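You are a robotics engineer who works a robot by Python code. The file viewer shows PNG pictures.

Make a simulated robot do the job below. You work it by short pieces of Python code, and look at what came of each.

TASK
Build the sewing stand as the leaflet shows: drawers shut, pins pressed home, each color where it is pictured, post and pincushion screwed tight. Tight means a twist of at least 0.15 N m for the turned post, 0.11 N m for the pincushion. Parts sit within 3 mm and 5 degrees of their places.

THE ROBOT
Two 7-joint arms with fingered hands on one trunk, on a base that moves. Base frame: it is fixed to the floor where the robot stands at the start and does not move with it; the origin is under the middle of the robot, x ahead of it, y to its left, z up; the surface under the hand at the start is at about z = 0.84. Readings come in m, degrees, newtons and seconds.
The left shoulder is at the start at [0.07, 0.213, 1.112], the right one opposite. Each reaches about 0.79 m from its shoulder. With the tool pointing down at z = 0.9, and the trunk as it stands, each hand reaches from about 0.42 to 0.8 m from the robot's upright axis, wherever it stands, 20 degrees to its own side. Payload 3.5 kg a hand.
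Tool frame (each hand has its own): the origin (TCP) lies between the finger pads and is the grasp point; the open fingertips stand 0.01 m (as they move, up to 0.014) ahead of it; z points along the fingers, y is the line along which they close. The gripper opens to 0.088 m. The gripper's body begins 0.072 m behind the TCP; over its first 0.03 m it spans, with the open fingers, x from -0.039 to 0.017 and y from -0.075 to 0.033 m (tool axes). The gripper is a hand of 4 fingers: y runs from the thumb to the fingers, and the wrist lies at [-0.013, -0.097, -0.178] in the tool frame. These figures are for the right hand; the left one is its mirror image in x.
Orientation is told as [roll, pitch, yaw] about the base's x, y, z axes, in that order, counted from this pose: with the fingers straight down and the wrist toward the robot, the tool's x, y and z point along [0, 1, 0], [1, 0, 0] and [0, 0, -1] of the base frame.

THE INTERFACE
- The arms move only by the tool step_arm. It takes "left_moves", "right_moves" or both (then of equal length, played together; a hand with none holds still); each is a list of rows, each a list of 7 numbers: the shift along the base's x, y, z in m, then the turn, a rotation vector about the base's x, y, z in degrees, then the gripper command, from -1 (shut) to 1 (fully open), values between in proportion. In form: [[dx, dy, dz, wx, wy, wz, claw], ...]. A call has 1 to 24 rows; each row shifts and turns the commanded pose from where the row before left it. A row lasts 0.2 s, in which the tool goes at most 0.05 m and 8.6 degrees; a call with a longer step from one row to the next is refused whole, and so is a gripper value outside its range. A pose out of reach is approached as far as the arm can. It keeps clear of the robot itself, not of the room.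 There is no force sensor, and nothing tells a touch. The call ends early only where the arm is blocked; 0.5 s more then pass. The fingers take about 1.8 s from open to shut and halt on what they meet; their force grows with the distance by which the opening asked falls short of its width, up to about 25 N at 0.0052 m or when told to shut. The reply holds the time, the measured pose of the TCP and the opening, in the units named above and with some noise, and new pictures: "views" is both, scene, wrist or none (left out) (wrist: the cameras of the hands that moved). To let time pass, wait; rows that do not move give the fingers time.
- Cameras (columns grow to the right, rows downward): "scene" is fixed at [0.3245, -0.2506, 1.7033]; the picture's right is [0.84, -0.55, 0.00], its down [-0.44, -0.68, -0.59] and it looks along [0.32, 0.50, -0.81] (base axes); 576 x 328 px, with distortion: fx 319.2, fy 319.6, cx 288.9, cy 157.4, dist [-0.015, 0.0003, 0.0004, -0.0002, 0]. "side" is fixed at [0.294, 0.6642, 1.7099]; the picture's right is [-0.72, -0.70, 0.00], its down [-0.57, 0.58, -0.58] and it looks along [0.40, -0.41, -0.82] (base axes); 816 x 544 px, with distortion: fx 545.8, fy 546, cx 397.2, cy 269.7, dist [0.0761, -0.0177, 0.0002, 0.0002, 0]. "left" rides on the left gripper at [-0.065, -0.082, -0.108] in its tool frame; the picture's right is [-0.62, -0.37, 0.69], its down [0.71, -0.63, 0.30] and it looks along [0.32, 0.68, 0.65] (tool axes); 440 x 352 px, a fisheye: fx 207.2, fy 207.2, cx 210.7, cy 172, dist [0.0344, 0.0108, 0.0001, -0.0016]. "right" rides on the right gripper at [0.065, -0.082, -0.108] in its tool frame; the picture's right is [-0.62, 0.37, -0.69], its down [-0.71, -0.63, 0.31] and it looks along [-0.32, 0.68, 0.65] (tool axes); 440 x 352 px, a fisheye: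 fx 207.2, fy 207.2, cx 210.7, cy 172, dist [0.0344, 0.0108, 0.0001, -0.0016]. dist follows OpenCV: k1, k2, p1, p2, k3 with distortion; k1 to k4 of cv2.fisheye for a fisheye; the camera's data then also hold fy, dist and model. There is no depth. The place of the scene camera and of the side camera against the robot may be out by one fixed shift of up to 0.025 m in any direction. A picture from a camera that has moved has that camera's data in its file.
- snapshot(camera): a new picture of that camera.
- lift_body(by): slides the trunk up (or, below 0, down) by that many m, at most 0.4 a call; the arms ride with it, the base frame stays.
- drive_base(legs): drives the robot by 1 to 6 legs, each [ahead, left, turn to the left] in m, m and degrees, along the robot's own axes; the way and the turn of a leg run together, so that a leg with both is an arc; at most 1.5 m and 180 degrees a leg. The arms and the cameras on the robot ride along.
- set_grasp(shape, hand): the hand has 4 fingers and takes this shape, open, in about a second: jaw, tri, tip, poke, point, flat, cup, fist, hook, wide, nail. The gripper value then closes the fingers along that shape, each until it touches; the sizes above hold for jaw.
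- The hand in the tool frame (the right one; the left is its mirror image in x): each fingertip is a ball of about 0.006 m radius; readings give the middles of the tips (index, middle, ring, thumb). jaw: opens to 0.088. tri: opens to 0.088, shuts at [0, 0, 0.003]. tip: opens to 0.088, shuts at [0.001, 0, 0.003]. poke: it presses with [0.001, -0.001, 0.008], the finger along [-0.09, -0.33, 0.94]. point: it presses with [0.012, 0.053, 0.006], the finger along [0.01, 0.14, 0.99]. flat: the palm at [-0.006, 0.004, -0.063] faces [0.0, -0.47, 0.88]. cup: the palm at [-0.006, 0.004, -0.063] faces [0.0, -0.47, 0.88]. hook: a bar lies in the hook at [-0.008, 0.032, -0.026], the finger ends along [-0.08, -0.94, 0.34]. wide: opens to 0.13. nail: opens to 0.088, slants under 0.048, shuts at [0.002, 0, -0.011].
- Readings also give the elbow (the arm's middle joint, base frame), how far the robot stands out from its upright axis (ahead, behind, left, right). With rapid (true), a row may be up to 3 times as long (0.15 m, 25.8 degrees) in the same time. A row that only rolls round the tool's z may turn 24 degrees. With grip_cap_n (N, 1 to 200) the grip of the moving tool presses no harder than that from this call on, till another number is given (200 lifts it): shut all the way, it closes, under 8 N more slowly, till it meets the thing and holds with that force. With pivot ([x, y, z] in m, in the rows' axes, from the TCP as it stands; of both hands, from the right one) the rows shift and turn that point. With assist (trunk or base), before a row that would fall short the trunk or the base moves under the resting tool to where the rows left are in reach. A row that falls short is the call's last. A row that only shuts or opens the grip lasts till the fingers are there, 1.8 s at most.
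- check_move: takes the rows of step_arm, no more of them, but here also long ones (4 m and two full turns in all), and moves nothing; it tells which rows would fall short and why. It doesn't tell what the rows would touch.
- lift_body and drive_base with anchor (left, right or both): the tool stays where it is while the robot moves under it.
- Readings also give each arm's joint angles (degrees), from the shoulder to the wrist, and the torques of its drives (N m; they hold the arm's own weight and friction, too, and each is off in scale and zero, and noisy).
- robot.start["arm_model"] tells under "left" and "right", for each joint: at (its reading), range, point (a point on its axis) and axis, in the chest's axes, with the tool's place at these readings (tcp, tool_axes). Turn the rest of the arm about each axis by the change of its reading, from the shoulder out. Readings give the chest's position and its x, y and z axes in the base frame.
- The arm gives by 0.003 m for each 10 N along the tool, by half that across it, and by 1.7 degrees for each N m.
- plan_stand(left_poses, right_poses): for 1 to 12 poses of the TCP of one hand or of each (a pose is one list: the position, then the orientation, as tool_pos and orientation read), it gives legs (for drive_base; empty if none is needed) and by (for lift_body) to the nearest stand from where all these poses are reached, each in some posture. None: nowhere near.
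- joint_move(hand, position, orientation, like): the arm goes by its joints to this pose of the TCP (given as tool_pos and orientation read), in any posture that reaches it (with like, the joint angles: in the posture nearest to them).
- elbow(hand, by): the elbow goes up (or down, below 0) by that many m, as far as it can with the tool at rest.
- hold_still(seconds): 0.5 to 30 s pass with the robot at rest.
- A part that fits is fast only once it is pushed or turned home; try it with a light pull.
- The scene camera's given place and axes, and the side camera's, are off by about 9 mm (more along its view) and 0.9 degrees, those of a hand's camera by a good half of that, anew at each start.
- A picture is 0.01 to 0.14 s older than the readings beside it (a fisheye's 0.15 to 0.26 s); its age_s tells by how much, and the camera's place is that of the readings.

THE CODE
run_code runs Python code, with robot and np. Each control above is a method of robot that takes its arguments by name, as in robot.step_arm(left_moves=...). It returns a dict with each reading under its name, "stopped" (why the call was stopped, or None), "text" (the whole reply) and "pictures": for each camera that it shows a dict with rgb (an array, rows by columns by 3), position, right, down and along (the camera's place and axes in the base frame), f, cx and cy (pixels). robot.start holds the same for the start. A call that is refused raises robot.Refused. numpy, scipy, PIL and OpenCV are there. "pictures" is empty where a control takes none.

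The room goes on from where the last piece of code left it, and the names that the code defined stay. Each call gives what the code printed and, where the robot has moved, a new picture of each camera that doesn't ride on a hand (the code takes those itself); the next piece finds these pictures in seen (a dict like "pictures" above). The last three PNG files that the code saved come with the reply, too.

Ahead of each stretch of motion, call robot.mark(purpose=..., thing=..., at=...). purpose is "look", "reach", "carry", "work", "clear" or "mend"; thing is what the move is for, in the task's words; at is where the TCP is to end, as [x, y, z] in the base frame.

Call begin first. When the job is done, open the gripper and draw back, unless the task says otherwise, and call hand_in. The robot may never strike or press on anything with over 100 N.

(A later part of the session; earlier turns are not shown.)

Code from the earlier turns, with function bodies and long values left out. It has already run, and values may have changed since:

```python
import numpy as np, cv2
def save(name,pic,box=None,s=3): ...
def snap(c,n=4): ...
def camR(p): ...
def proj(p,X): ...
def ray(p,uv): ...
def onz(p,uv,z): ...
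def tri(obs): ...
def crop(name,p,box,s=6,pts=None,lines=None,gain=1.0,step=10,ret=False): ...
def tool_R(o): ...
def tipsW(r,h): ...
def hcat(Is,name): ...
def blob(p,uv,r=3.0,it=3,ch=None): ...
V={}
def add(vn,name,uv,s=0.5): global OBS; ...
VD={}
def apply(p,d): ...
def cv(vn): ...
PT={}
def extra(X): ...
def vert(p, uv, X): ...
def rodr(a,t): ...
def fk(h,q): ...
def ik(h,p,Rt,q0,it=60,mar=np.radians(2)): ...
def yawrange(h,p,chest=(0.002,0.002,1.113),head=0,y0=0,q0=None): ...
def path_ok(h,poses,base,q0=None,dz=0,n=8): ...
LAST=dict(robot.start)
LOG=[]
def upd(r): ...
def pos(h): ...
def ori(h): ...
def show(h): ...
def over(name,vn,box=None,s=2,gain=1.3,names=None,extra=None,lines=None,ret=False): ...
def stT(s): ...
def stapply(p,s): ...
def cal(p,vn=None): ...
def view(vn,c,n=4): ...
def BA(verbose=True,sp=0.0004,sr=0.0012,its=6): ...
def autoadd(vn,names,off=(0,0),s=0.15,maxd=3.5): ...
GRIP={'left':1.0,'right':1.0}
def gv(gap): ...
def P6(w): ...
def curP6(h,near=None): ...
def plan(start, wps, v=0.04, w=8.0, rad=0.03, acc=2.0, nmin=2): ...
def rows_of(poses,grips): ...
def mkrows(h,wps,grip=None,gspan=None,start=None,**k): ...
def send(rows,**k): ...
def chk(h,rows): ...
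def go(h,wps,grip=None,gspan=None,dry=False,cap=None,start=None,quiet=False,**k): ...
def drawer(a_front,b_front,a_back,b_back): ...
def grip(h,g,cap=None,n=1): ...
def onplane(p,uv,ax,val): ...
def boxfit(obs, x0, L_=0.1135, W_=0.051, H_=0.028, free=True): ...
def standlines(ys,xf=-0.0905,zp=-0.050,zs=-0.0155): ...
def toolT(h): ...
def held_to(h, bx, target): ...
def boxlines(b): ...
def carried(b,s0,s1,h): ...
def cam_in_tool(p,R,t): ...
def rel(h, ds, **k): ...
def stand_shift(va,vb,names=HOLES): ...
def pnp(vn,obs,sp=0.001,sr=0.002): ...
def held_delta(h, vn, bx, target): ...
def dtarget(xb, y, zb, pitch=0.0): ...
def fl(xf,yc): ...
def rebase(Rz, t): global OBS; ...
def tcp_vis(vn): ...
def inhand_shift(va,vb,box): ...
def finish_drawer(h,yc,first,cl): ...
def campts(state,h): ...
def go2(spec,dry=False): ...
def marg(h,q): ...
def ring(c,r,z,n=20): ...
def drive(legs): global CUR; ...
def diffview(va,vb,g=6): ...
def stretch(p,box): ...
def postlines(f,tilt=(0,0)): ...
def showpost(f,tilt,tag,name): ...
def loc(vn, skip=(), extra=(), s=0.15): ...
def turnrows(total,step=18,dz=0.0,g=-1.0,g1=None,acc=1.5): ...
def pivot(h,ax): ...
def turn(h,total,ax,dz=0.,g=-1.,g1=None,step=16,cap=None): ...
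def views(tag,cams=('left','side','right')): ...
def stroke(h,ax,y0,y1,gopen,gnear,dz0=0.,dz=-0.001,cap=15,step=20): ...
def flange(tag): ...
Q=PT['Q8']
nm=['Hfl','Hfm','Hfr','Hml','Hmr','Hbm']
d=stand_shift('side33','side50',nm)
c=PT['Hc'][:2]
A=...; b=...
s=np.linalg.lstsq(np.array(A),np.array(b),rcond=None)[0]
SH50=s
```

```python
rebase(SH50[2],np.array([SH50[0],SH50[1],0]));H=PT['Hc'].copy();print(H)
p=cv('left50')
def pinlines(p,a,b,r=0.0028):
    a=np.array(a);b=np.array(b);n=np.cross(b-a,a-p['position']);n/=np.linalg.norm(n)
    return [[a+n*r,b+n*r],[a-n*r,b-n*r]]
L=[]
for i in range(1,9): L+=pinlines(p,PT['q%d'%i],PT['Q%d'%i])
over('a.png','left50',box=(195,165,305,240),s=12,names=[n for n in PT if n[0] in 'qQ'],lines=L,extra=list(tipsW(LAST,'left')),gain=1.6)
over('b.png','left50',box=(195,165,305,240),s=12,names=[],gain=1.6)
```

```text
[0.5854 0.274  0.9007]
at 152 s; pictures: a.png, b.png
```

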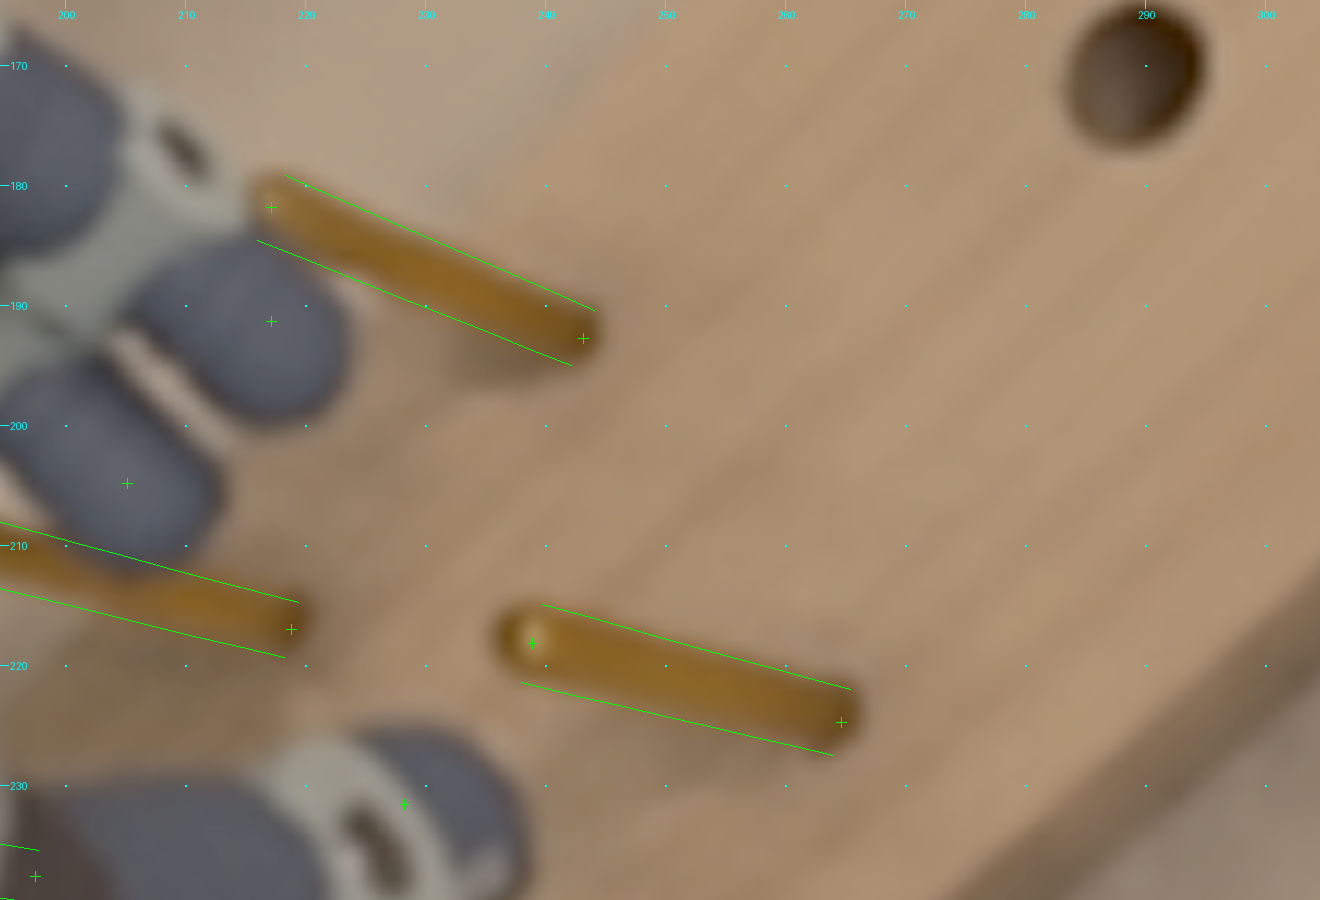

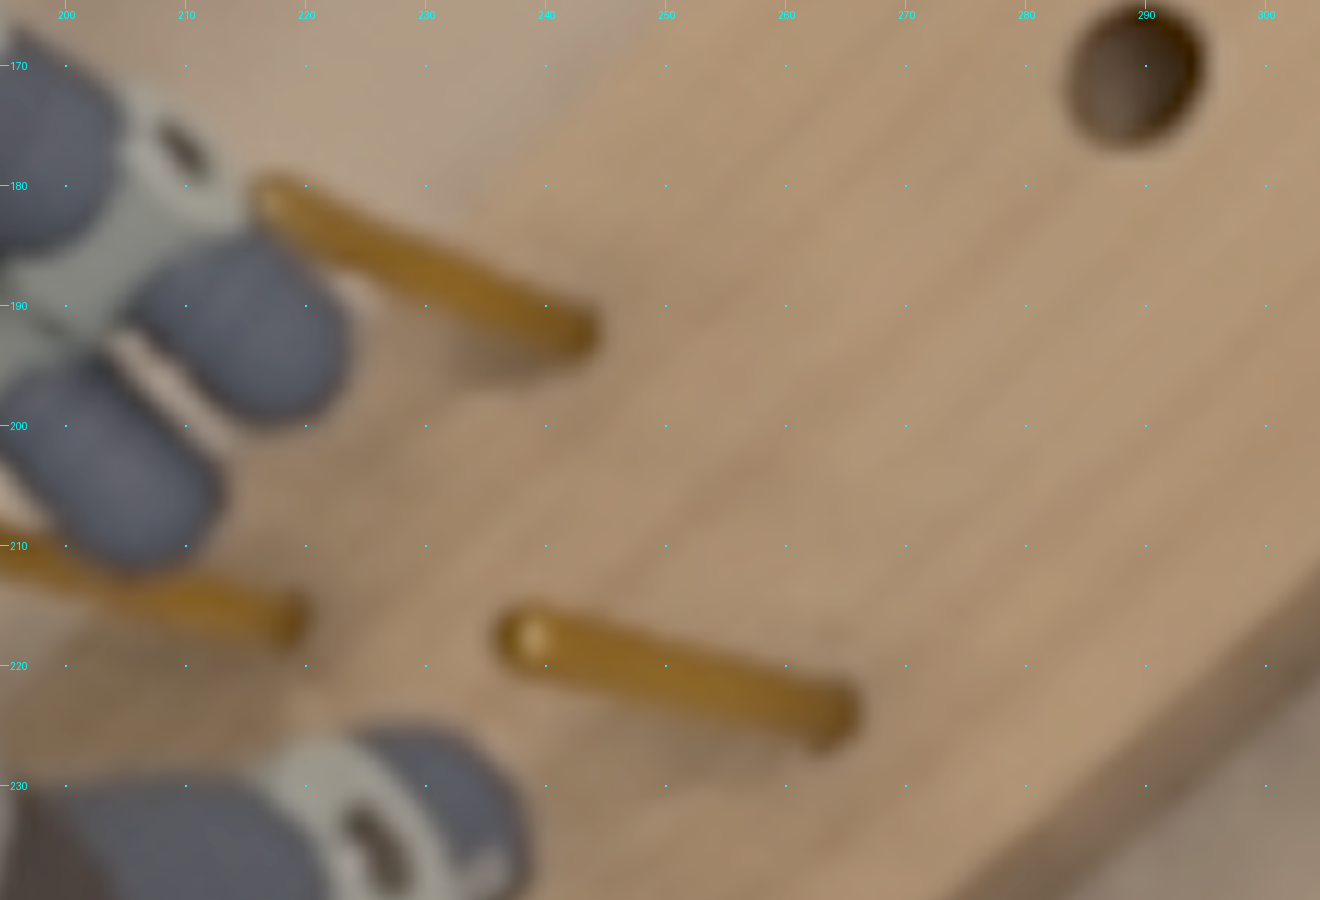

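```python
t=tcp_vis('left50');print(t,pos('left'))
tgt=np.array([0.6803,0.4879,0.897]);d=tgt-t;print(d)
o=ori('left')
rel('left',[np.r_[d[:2],d[2]*0.4,-o[0],-o[1],0],np.r_[d,-o[0],-o[1],0]],v=0.02,grip=gv(0.018))
views(51,('left',))
grip('left',-1,cap=12)
views(52,('left','side'))
a=over('a.png','left51',box=(195,175,285,245),s=8,names=['q8','Q8','q4','Q4'],gain=1.6,ret=True)
b=over('a.png','left52',box=(195,175,285,245),s=8,names=['q8','Q8','q4','Q4'],extra=list(tipsW(LAST,'left')),gain=1.6,ret=True)
hcat([a,b],'a.png')
```

```text
[0.6815 0.4899 0.9317] [0.6827 0.4897 0.9319]
[-0.0012 -0.002  -0.0347]
left t 152.8 pos [0.6812 0.4888 0.8974] ori [ 0.1  0.3 -0.1] gap 0.0159 q [131.9, 33.3, 27.6, 103.6, 30.6, 7.6, -26.6] stop None chest [0.1138, 0.2401, 1.1105]
   err mm [-0.3  1.1  0.2] rows 4
left t 153.9 pos [0.6813 0.4888 0.8976] ori [ 0.1  0.3 -0.1] gap 0.0001 q [132.0, 33.3, 27.6, 103.6, 30.7, 7.5, -26.6] stop None chest [0.1138, 0.2401, 1.1104]
   tips [[-0.0071, 0.001, 0.0024], [0.0064, 0.0067, 0.004], [0.021, -0.0059, -0.0472], [0.0003, -0.0049, 0.0028]]
at 154 s; pictures: scene, side, a.png
```

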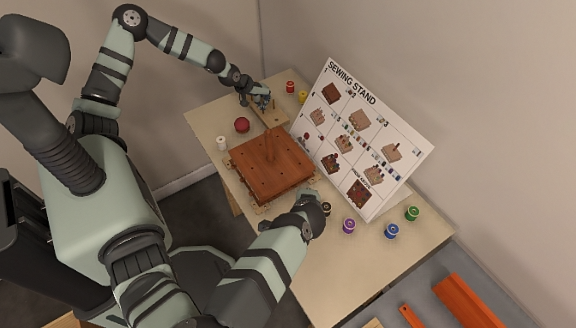

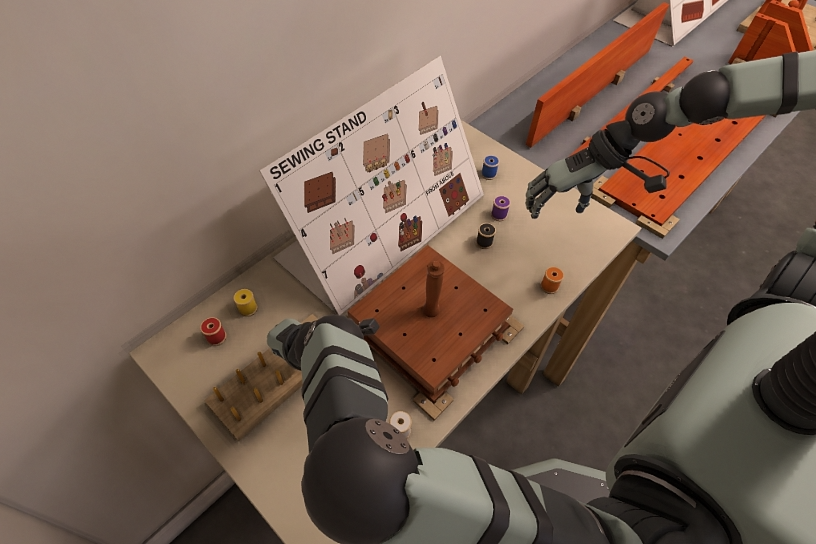

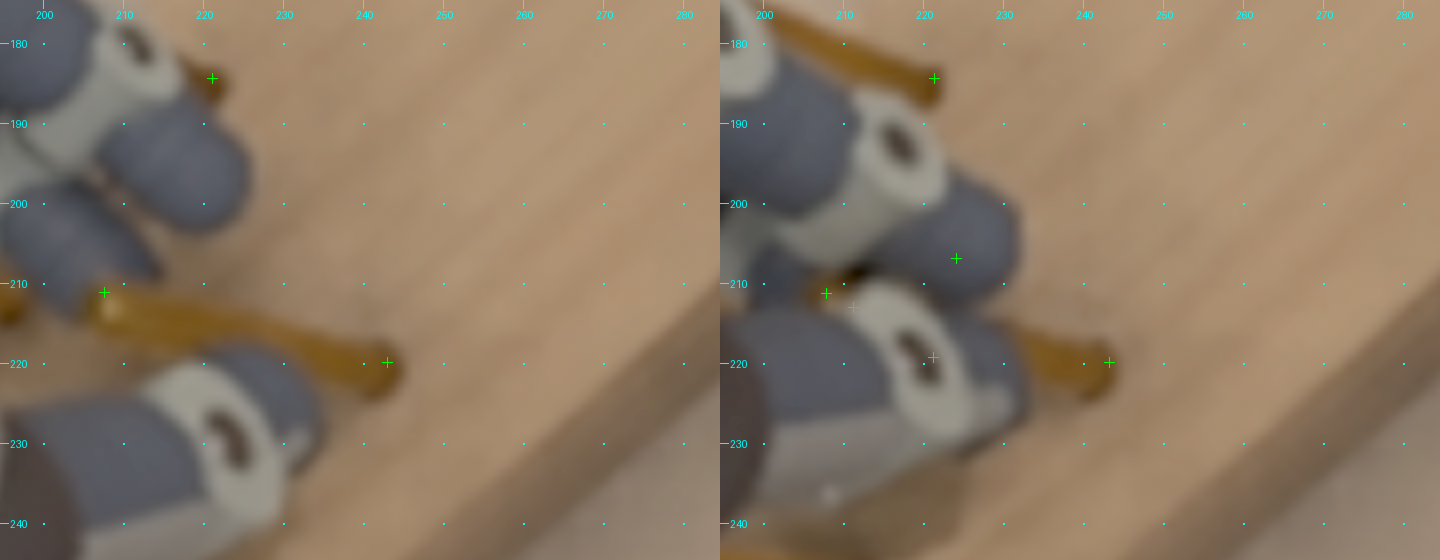

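```python
robot.mark(purpose='carry',thing='pin',at=[0.651,0.208,0.935])
rel('left',[(0,0,0.03)],v=0.012)
print(LAST['left_fingertips'])
views(53);view('scene53','scene')
a=over('a.png','left53',box=(195,175,285,245),s=12,names=['q8','q4','Q4'],extra=list(tipsW(LAST,'left')),gain=1.6)
over('b.png','side53',box=(260,320,340,390),s=10,names=['q8'],gain=1.5)
over('c.png','scene53',box=(235,75,290,125),s=14,names=['q8'],gain=1.5)
```

```text
left t 155.4 pos [0.6796 0.4867 0.9274] ori [ 0.1  0.3 -0.1] gap 0.0001 q [136.4, 33.2, 28.0, 104.2, 33.0, 3.9, -25.9] stop None chest [0.1139, 0.2401, 1.1104]
   err mm [-1.7 -2.1 -0.2] rows 5
[[-0.0062, -0.0003, 0.0022], [0.0085, 0.0017, 0.0028], [0.0209, -0.0039, -0.0541], [0.0016, 0.0004, 0.0011]]
at 160 s; pictures: scene, side, a.png, b.png, c.png
```

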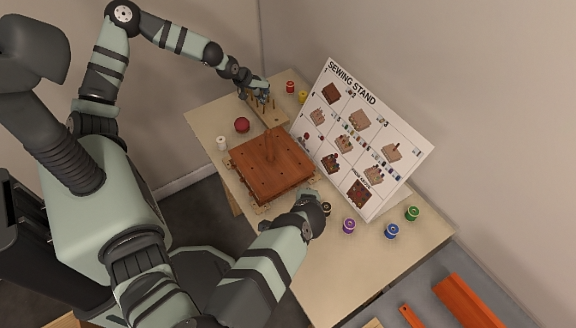

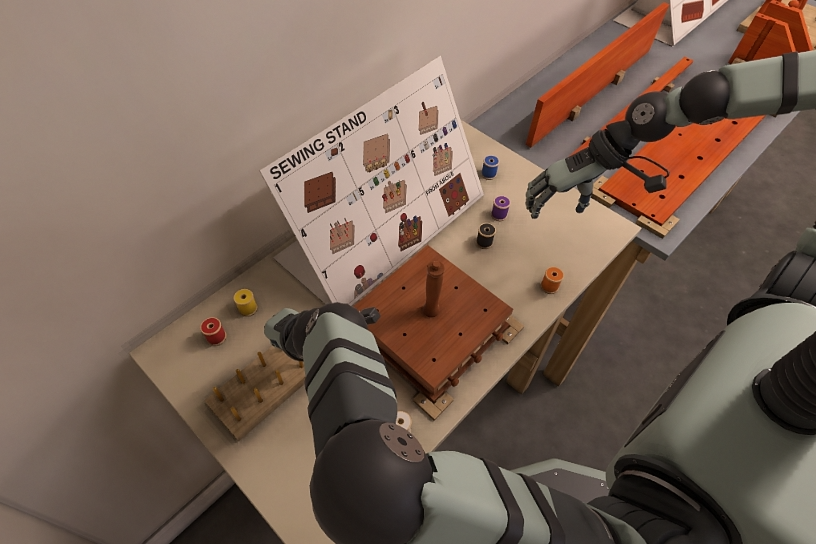

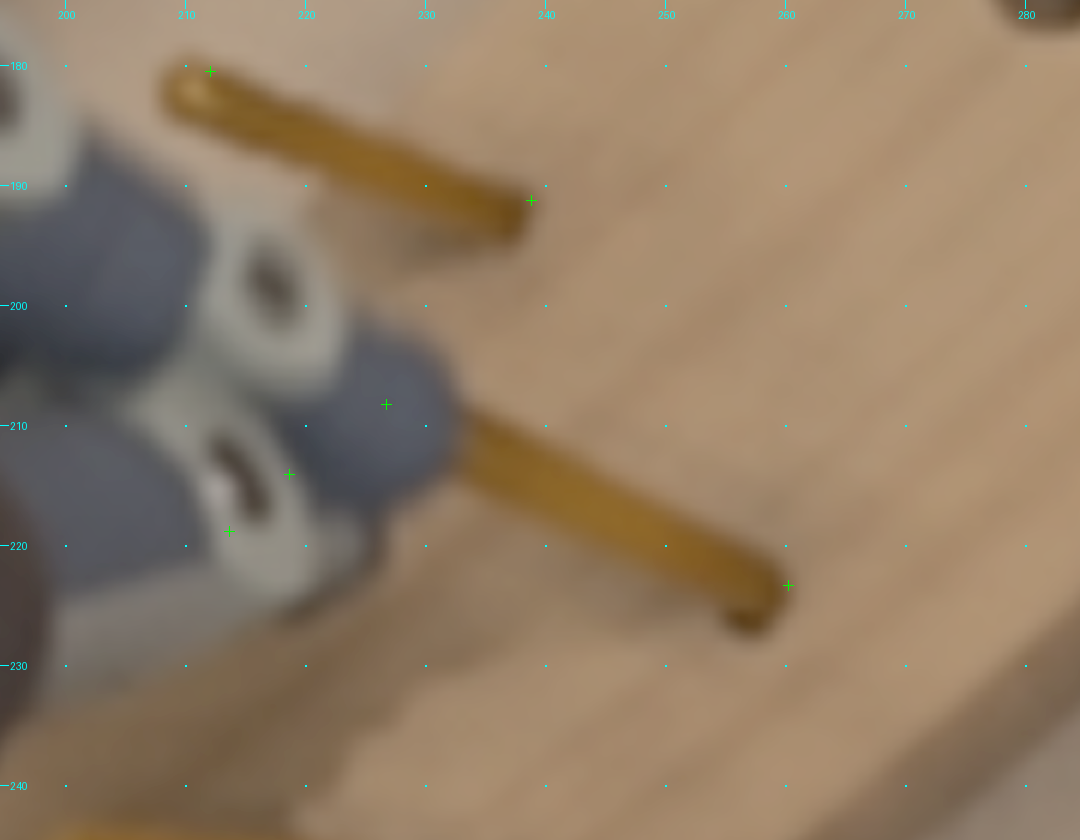

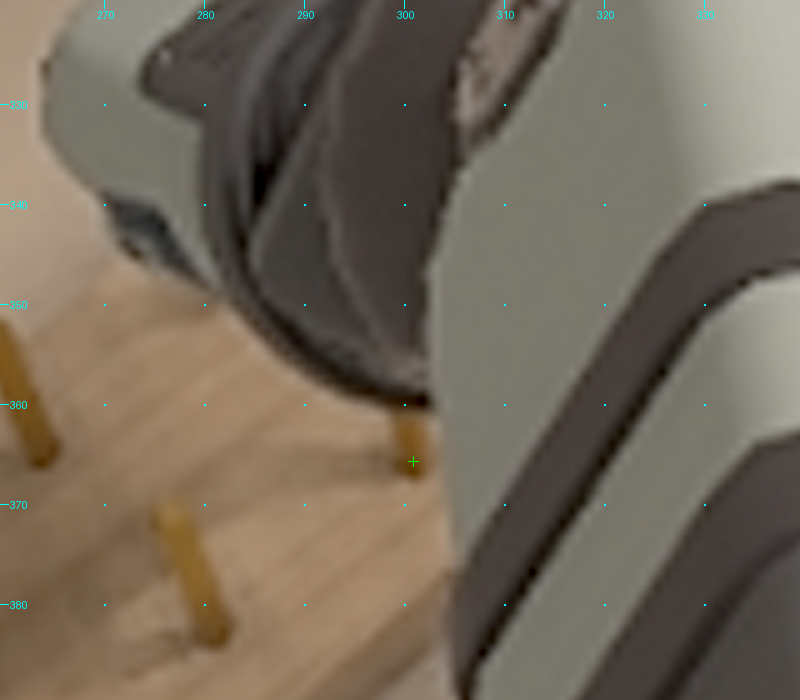

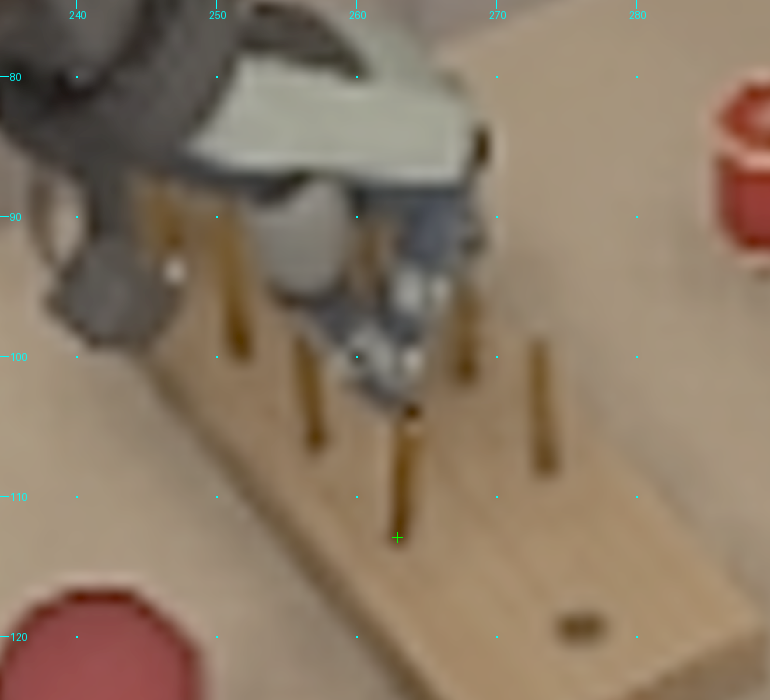

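```python
views(54);view('scene54','scene',8)
a=over('a.png','left54',box=(180,170,290,250),s=12,names=[],gain=1.8)
over('b.png','side54',box=(280,345,320,380),s=20,names=[],gain=1.5)
over('c.png','scene54',box=(245,85,285,120),s=20,names=[],gain=1.5)
print(inhand_shift('left53','left54',(236,205,262,230)))
print(robot.snapshot(camera='left')['text'])
```

```text
(array([ 0.  , -0.03]), 0.999)
taken
at 168 s; pictures: a.png, b.png, c.png
```

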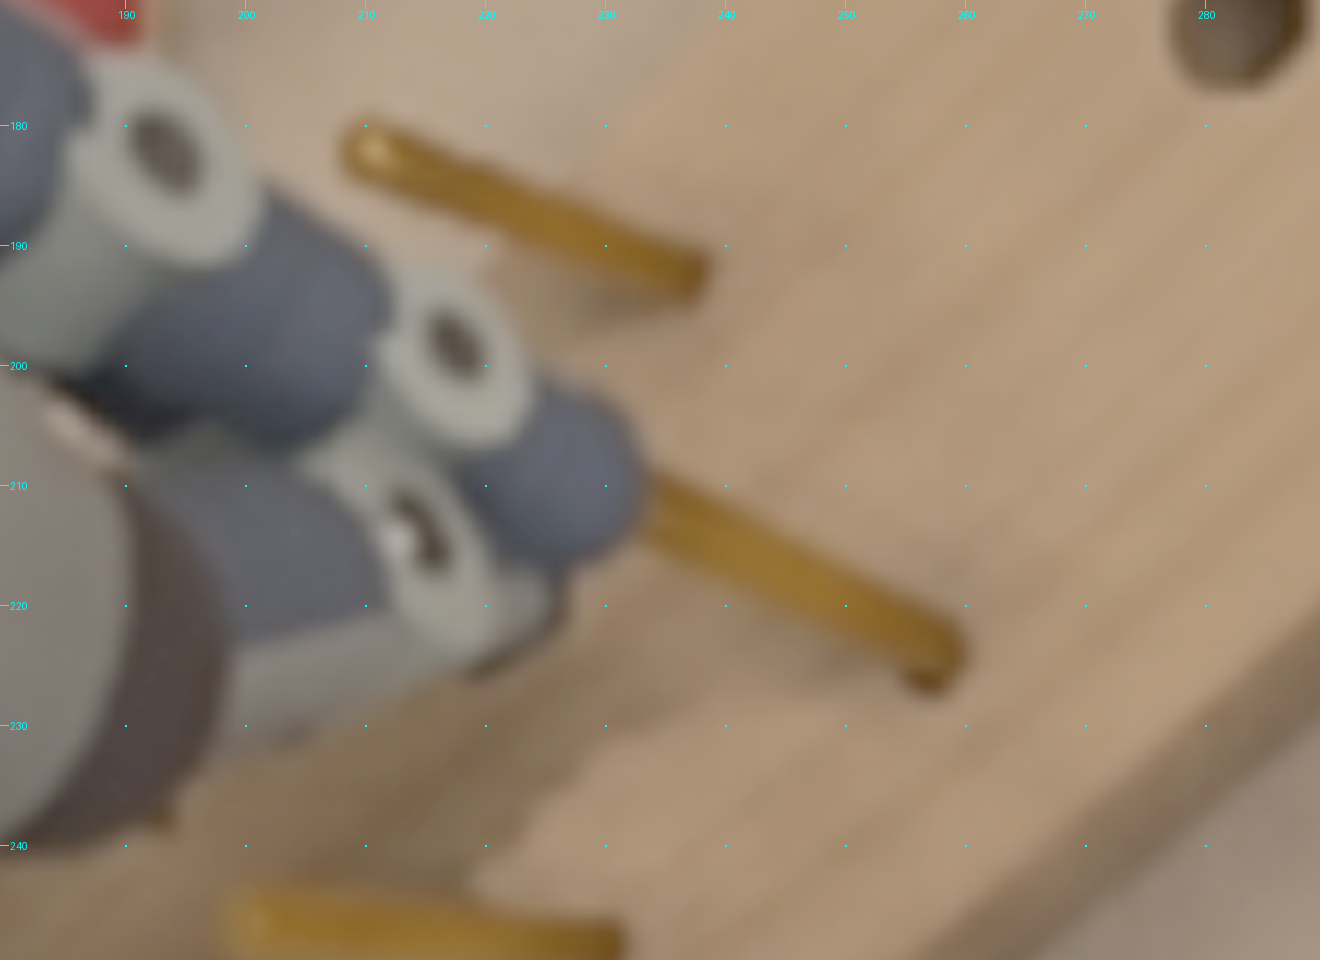

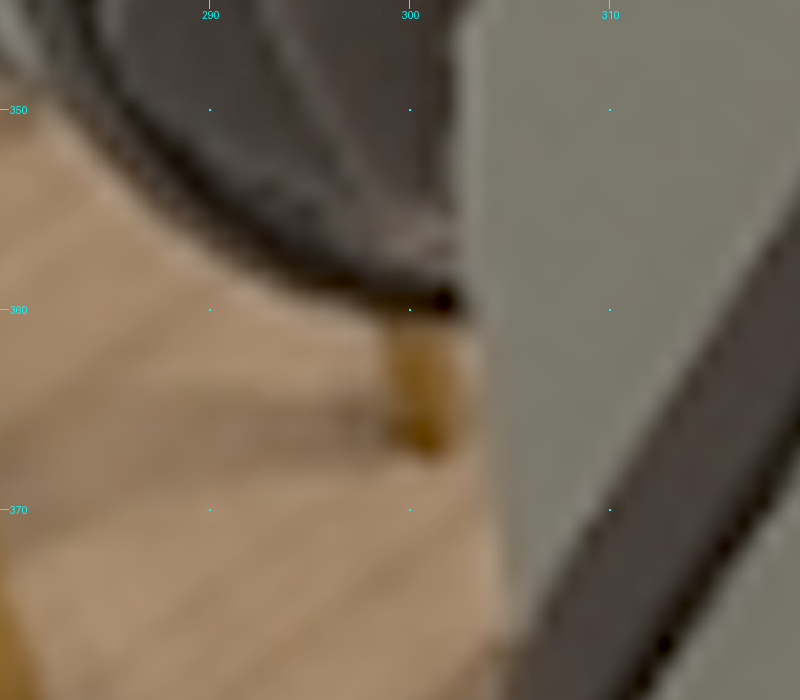

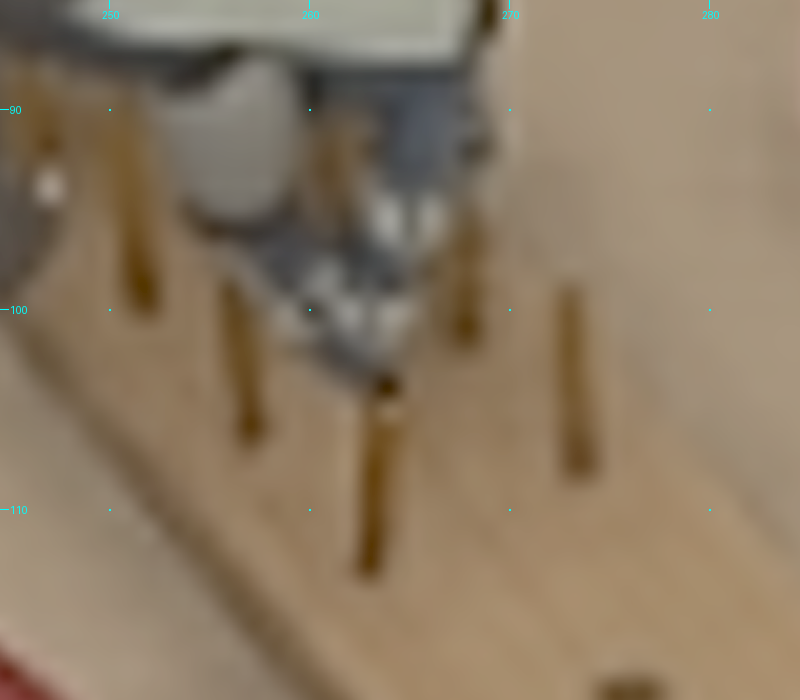

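```python
over('a.png','left54',box=(140,150,310,310),s=7,names=[n for n in PT if n[0] in 'qQ'],gain=1.6)
print('scene pred',proj(cv('scene54'),[PT['q8'],PT['Q8'],PT['q4'],PT['Q4'],PT['q7'],PT['Q7']]).round(2))
print('side pred',proj(cv('side54'),[PT['q8'],PT['Q8']]).round(2))
print(tipsW(LAST,'left').round(4),proj(cv('scene54'),tipsW(LAST,'left')).round(1))
a=over('b.png','scene33' if 'scene33' in V else 'scene30',box=(245,85,285,120),s=16,names=[],gain=1.5,ret=True)
b=over('b.png','scene54',box=(245,85,285,120),s=16,names=[],gain=1.5,ret=True)
hcat([a,b],'b.png')
over('c.png','right54',box=(170,5,230,65),s=14,names=['q8','Q8','q4','Q4'],gain=1.5)
```

```text
scene pred [[262.92 112.95]
 [262.13 104.29]
 [273.68 108.01]
 [273.09  99.37]
 [257.23 106.06]
 [256.32  97.38]]
side pred [[300.91 365.7 ]
 [297.47 353.52]]
[[0.6793 0.4805 0.9252]
 [0.6813 0.4952 0.9246]
 [0.676  0.5075 0.9816]
 [0.68   0.4883 0.9263]] [[262.4 102.1]
 [260.8  99.5]
 [256.5  85.6]
 [261.5 100.5]]
at 168 s; pictures: a.png, b.png, c.png
```

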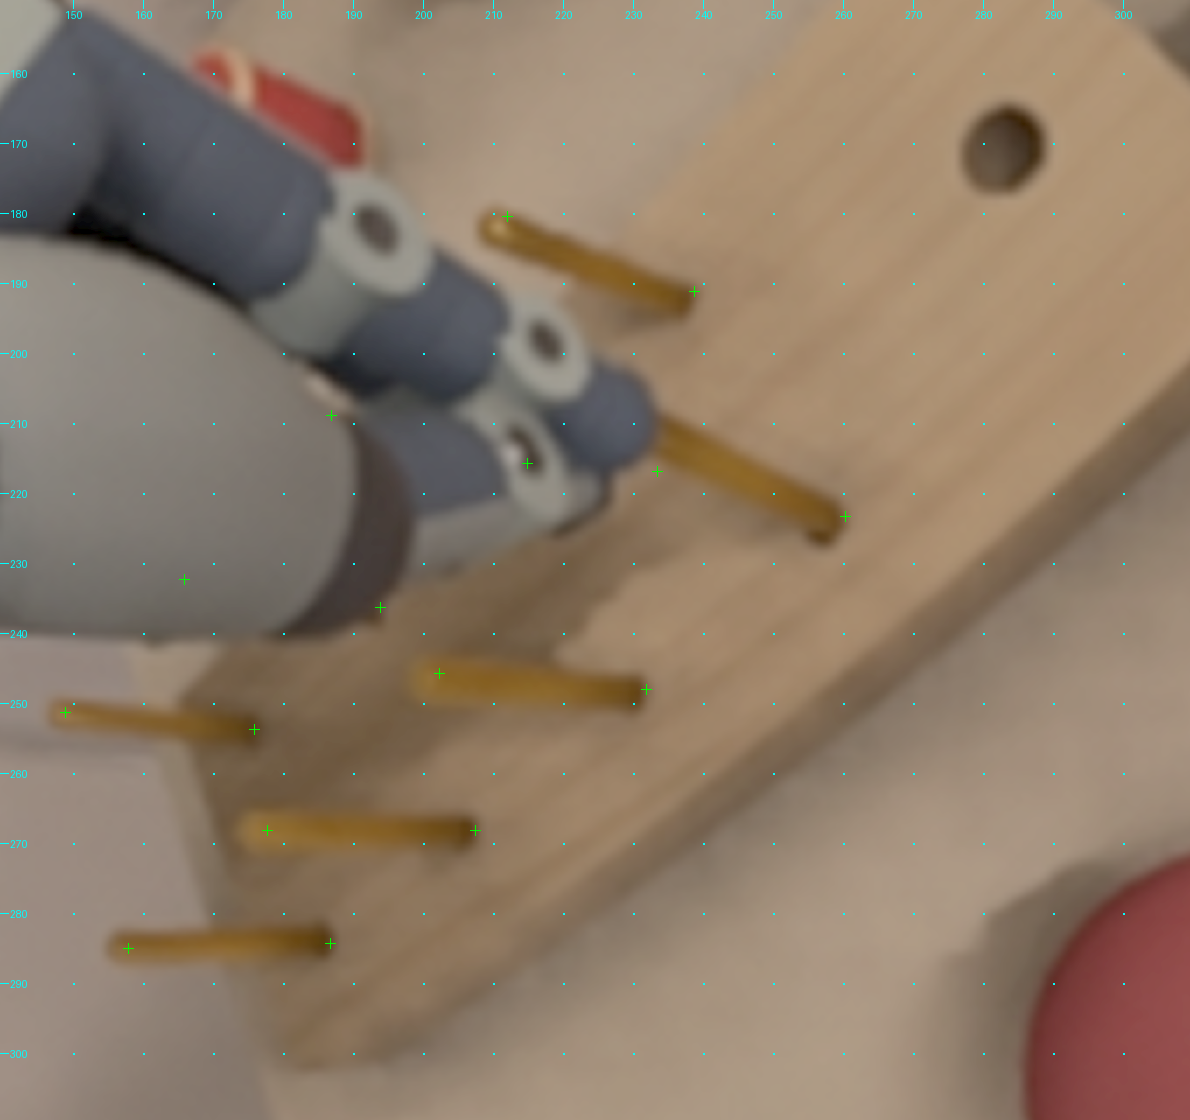

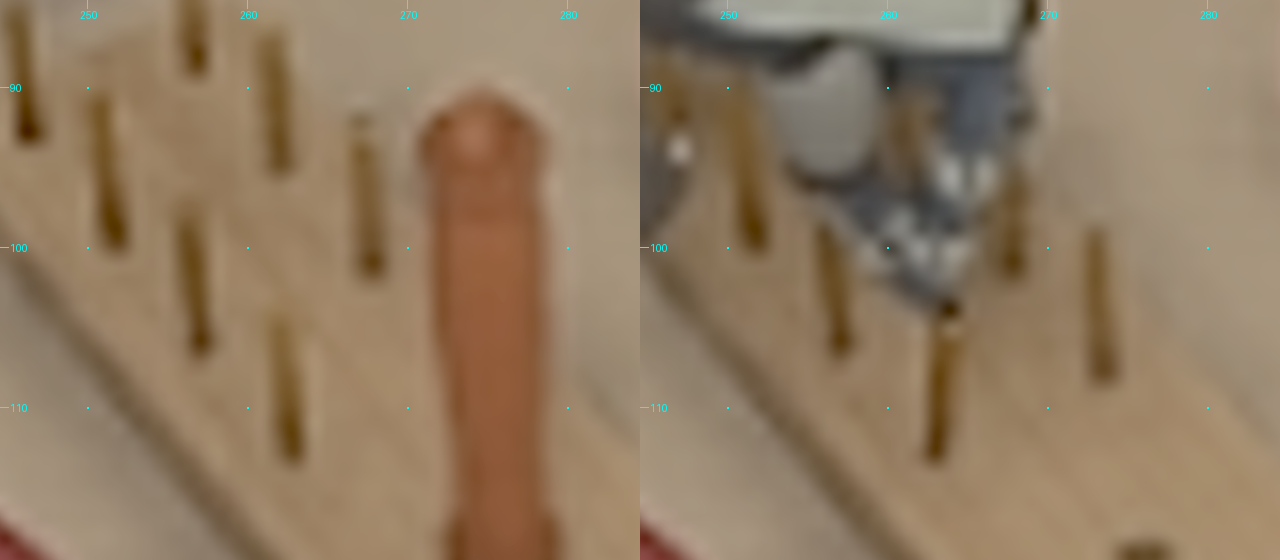

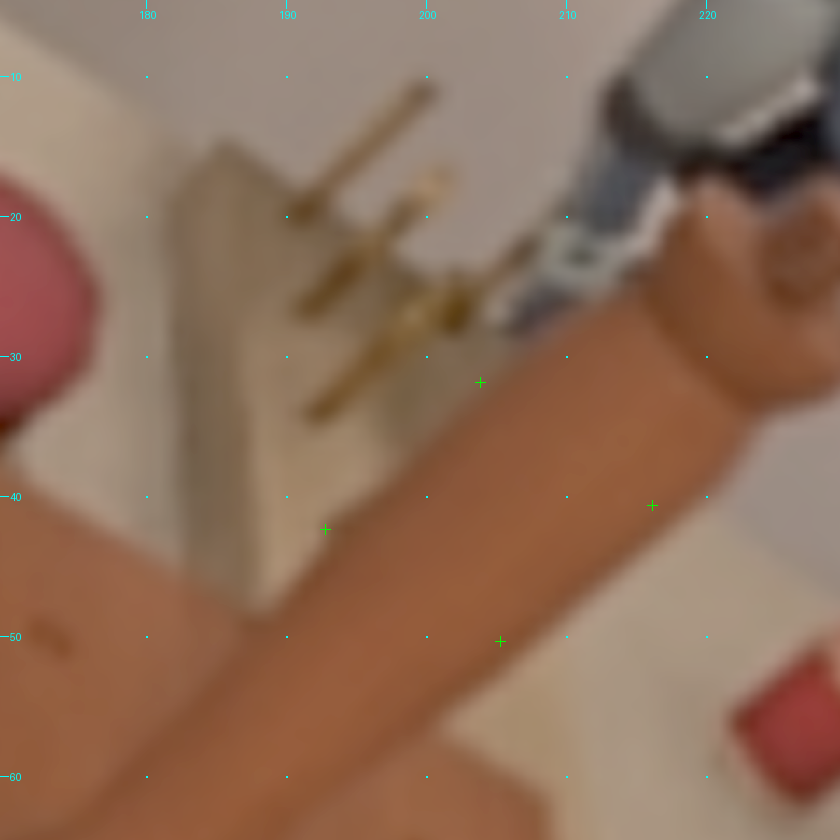

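```python
p=pnp('left54',[(PT['Q4'],np.array([210.6,182.2]),.4),(PT['q4'],np.array([236.7,192.5]),.5),(PT['q7'],np.array([229.8,248.6]),.5),(PT['q6'],np.array([205.8,268.3]),.5),(PT['Q6'],np.array([176,268.3]),.5),(PT['q5'],np.array([185.2,284.1]),.5),(PT['Q5'],np.array([157,284.8]),.5),(PT['Q1'],np.array([148.3,251.5]),.5)],sp=.002,sr=.002)
print('q8',proj(p,PT['q8']),tcp_vis('left54'))
a,b=np.array([235,212.3]),np.array([253,221.2])
n=np.cross(ray(p,a),ray(p,b));n/=np.linalg.norm(n)
s=cv('scene54')
def hit(c,uv):
    v=ray(c,np.array(uv,float));return c['position']+v*((p['position']-c['position'])@n)/(v@n)
print('plane dist of q8',(PT['q8']-p['position'])@n)
for uv in [(263.9,104.6),(263.7,106),(263.0,112)]: print(uv,hit(s,uv).round(4))
for uv in [(300.3,361),(300.8,365)]: print(uv,hit(cv('side54'),uv).round(4))
# top candidates: in the left plane, at several heights, matched to the scene line
for z in [0.90,0.906,0.912,0.918]:
    from scipy.optimize import least_squares
    f=lambda x:[((np.r_[x,z]-p['position'])@n)*1000,(proj(s,np.r_[x,z])[0][0]-(263.0+(112-proj(s,np.r_[x,z])[0][1])*0.117))*3]
    x=least_squares(f,[0.685,0.489],x_scale=.001).x;X=np.r_[x,z];print(X.round(4),proj(s,X).round(1),proj(p,X).round(1),proj(cv('side54'),X).round(1))
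```

```text
pnp left54 [ 1.73 -1.54 -2.59] [-0.    0.02 -0.06] res [-1.  -0.5  0.4 -0.2  0.2  0.1  0.   0.2  0.8  0.   0.7  0.3 -0.2  0.1 -0.4  0.1]
q8 [[257.8188 224.2594]] [0.6778 0.4849 0.9291]
plane dist of q8 0.0006300880694419429
(263.9, 104.6) [0.6863 0.4848 0.9057]
(263.7, 106) [0.6852 0.4852 0.8991]
(263.0, 112) [0.6812 0.4874 0.8689]
(300.3, 361) [0.6826 0.4871 0.8755]
(300.8, 365) [0.6821 0.4886 0.8633]
[0.6853 0.4851 0.9   ] [[263.7 105.8]] [[236.4 213. ]] [[298.2 352.4]]
[0.6861 0.4847 0.906 ] [[263.9 104.6]] [[232.1 210.9]] [[297.6 350.3]]
[0.6869 0.4842 0.912 ] [[264.  103.4]] [[227.6 208.6]] [[297.  348.1]]
[0.6876 0.4838 0.918 ] [[264.2 102.1]] [[222.8 206.2]] [[296.3 345.8]]
at 168 s; pictures: none, as the robot has not moved
```

```python
for a,b in [('side50','side52'),('side50','side54')]:
    print(a,b,inhand_shift(a,b,(200,385,250,442)),inhand_shift(a,b,(250,375,295,425)),inhand_shift(a,b,(195,280,262,350)))
print(inhand_shift('scene49','scene54',(268,95,290,128)))
for vn in ['left50','left51','left52','left53','left54']:
    VD.pop(vn,None);p=cv(vn)
    uv=proj(p,PT['Hbl'])[0];b=blob(p,uv,5.5,it=8,ch=0)
    big=onz(p,blob(p,proj(p,[0.7045,0.4365,0.8624])[0],8,it=10,ch=0),0.8624)
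    print(vn,V[vn]['tcp'],'Hbl',((onz(p,b,H[2])-PT['Hbl'])*1000).round(1),'big hole',big.round(4))
over('a.png','left54',s=3,names=[n for n in PT if n[0] in 'qQHS'],gain=1.4)
```

```text
side50 side52 (array([0.66, 0.73]), 0.716) (array([0.19, 0.07]), 0.91) (array([-0.01, -0.  ]), 0.995)
side50 side54 (array([0.2 , 0.19]), 0.935) (array([-0.14,  0.05]), 0.835) (array([-0.01,  0.  ]), 0.995)
(array([-0.26,  0.89]), 0.688)
left50 [0.6827 0.4897 0.9319] Hbl [ 1.4  1.5 -0.1] big hole [0.7056 0.4354 0.8624]
left51 [0.6812 0.4888 0.8974] Hbl [-0.2  4.1 -0.1] big hole [0.7038 0.4366 0.8624]
left52 [0.6813 0.4888 0.8976] Hbl [ 0.3  4.2 -0.1] big hole [0.7045 0.4371 0.8624]
left53 [0.6796 0.4867 0.9274] Hbl [ 1.3  4.1 -0.1] big hole [0.7055 0.438  0.8624]
left54 [0.6796 0.4867 0.9274] Hbl [ 1.3  4.1 -0.1] big hole [0.7055 0.438  0.8624]
at 168 s; pictures: a.png
```

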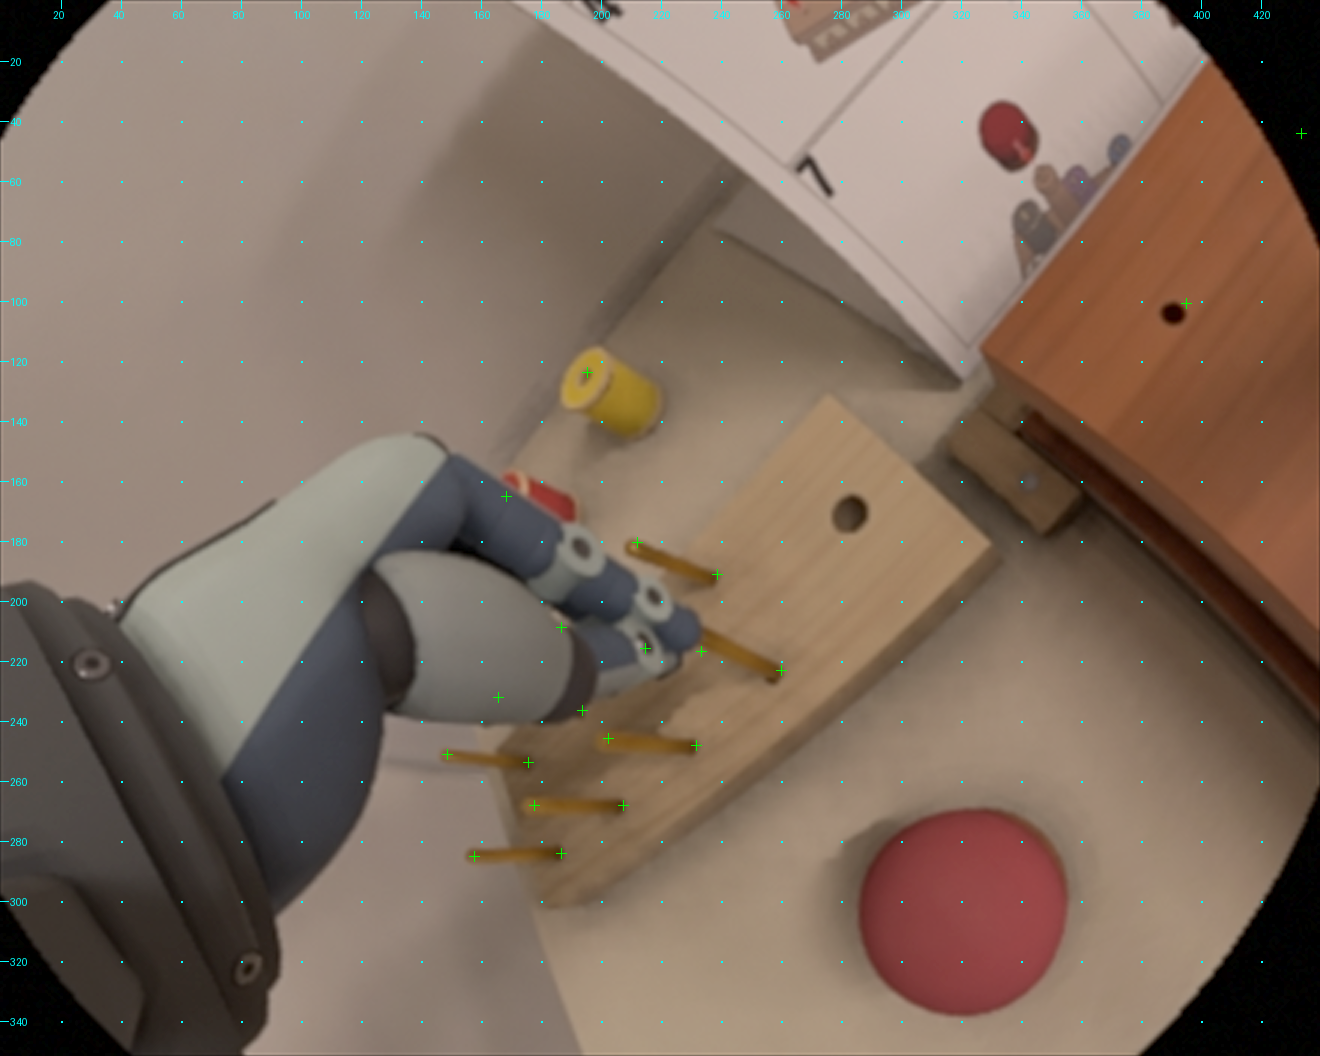

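```python
robot.mark(purpose='mend',thing='pin',at=[0.6848,0.4865,0.897])
r=upd(robot.set_grasp(shape='tip',hand='left'));GRIP['left']=1.0;show('left');print(LAST['left_fingertips'])
# drift sideways over the pin while the fingers narrow, then down beside its top
rows=[[0.0011,0.0005,0,0,0,0,gv(0.024)]]*6+[[0,0,-0.005,0,0,0,gv(0.024)],[0,0,-0.008,0,0,0,gv(0.024)],[0,0,-0.004,0,0,0,gv(0.024)]]
send({'left':rows},grip_cap_n=5);show('left');print(LAST['left_fingertips'])
views(55,('left',))
over('a.png','left55',box=(160,160,300,300),s=8,names=[n for n in PT if n[0] in 'qQ'],extra=list(tipsW(LAST,'left')),gain=1.6)
```

```text
left t 169.3 pos [0.6796 0.4867 0.9273] ori [ 0.1  0.3 -0.1] gap 0.08 q [136.4, 33.2, 28.0, 104.2, 33.0, 3.9, -25.9] stop None chest [0.1139, 0.2402, 1.1105]
[[-0.0008, 0.0447, 0.003], [0.0072, -0.0042, -0.0384], [0.0211, -0.0057, -0.0473], [0.0001, -0.0441, 0.0035]]
left t 171.6 pos [0.6875 0.4894 0.911 ] ori [ 0.1  0.4 -0.1] gap 0.0238 q [133.2, 32.8, 27.5, 102.0, 30.9, 5.0, -26.9] stop None chest [0.114, 0.2402, 1.1105]
[[-0.0002, 0.0178, 0.0036], [0.0079, -0.0024, -0.0396], [0.0211, -0.0057, -0.0473], [0.0005, -0.0174, 0.0023]]
at 172 s; pictures: scene, side, a.png
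```

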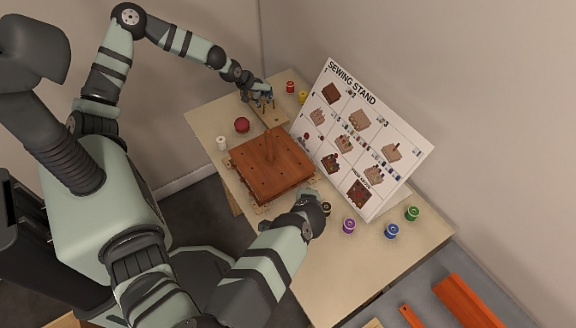

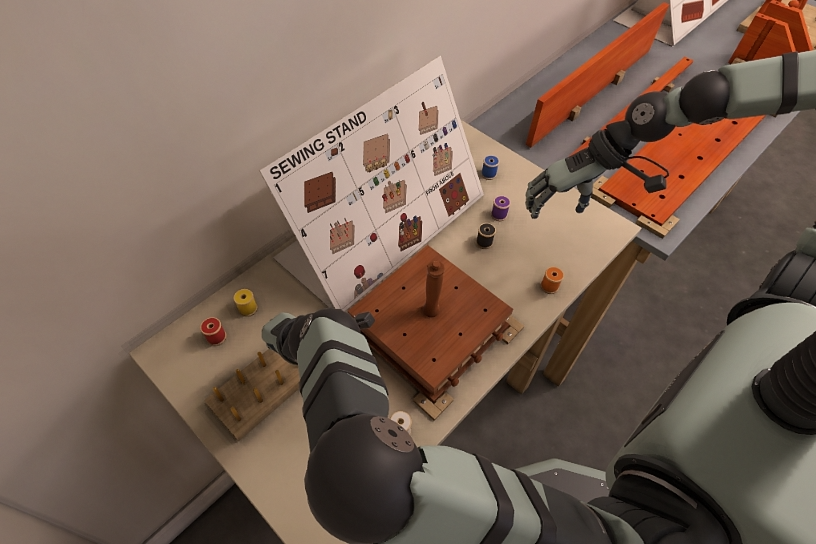

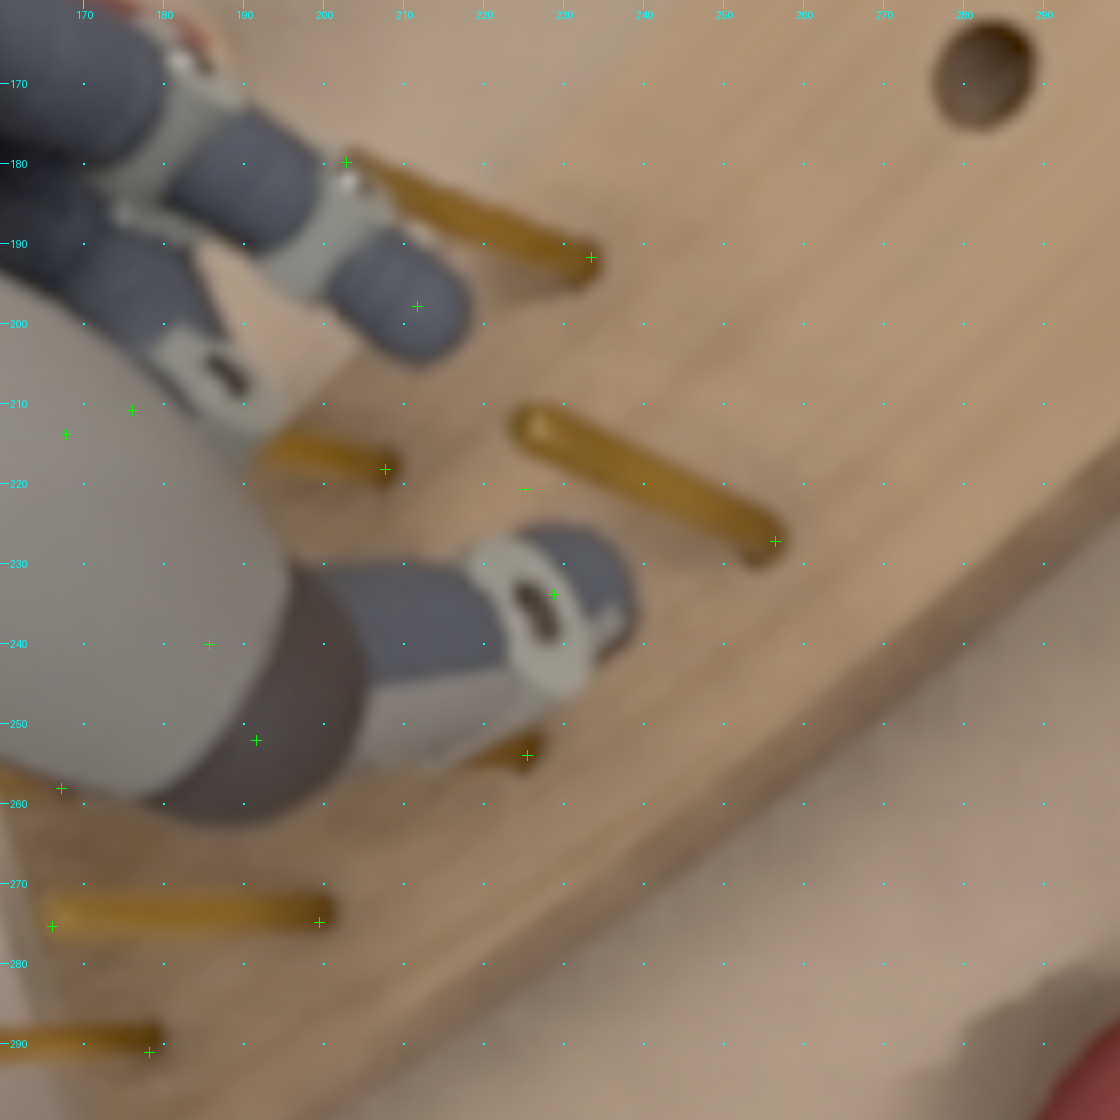

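```python
p=cv('left55');top=onz(p,np.array([226.6,212.8]),0.9063);bot=onz(p,np.array([255.2,226.9]),0.8624)
t=tcp_vis('left55');print(top.round(4),bot.round(4),t.round(4))
mid=tipsW(LAST,'left')[[0,3]].mean(0)-pos('left')+t;print(mid.round(4), 'tips px',proj(p,tipsW(LAST,'left')[[0,3]]),proj(p,tipsW(LAST,'left')[[0,3]]-pos('left')+t))
zg=0.8945;g=bot+(top-bot)*(zg-0.8624)/(0.9063-0.8624)
mid=tipsW(LAST,'left')[[0,3]].mean(0)
d=g-mid;print(g.round(4),d.round(4))
rel('left',[np.r_[d[:2]*0.9,d[2]*0.5],d],v=0.008,grip=gv(0.02))
views(56,('left',))
over('a.png','left56',box=(190,170,280,250),s=12,names=[n for n in PT if n[0] in 'qQ'],extra=list(tipsW(LAST,'left'))+[g,top,bot],gain=1.6);print(LAST['left_fingertips'])
```

```text
[0.6858 0.4847 0.9063] [0.6825 0.4899 0.8624] [0.6881 0.49   0.9094]
[0.6882 0.4902 0.9065] tips px [[211.7412 197.8427]
 [228.8797 233.8245]] [[212.2944 198.3086]
 [229.3135 233.9314]]
[0.6849 0.4861 0.8945] [-0.0028 -0.0035 -0.0135]
left t 172.9 pos [0.6839 0.4846 0.8963] ori [ 0.1  0.3 -0.1] gap 0.02 q [131.7, 32.4, 27.4, 102.8, 30.2, 7.0, -26.2] stop None chest [0.1139, 0.2401, 1.1105]
   err mm [-0.8 -1.3 -1.2] rows 4
[[-0.0006, 0.016, 0.003], [0.0074, -0.0029, -0.0399], [0.0211, -0.0057, -0.0473], [-0.0005, -0.0159, 0.0016]]
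at 173 s; pictures: scene, side, a.png
```

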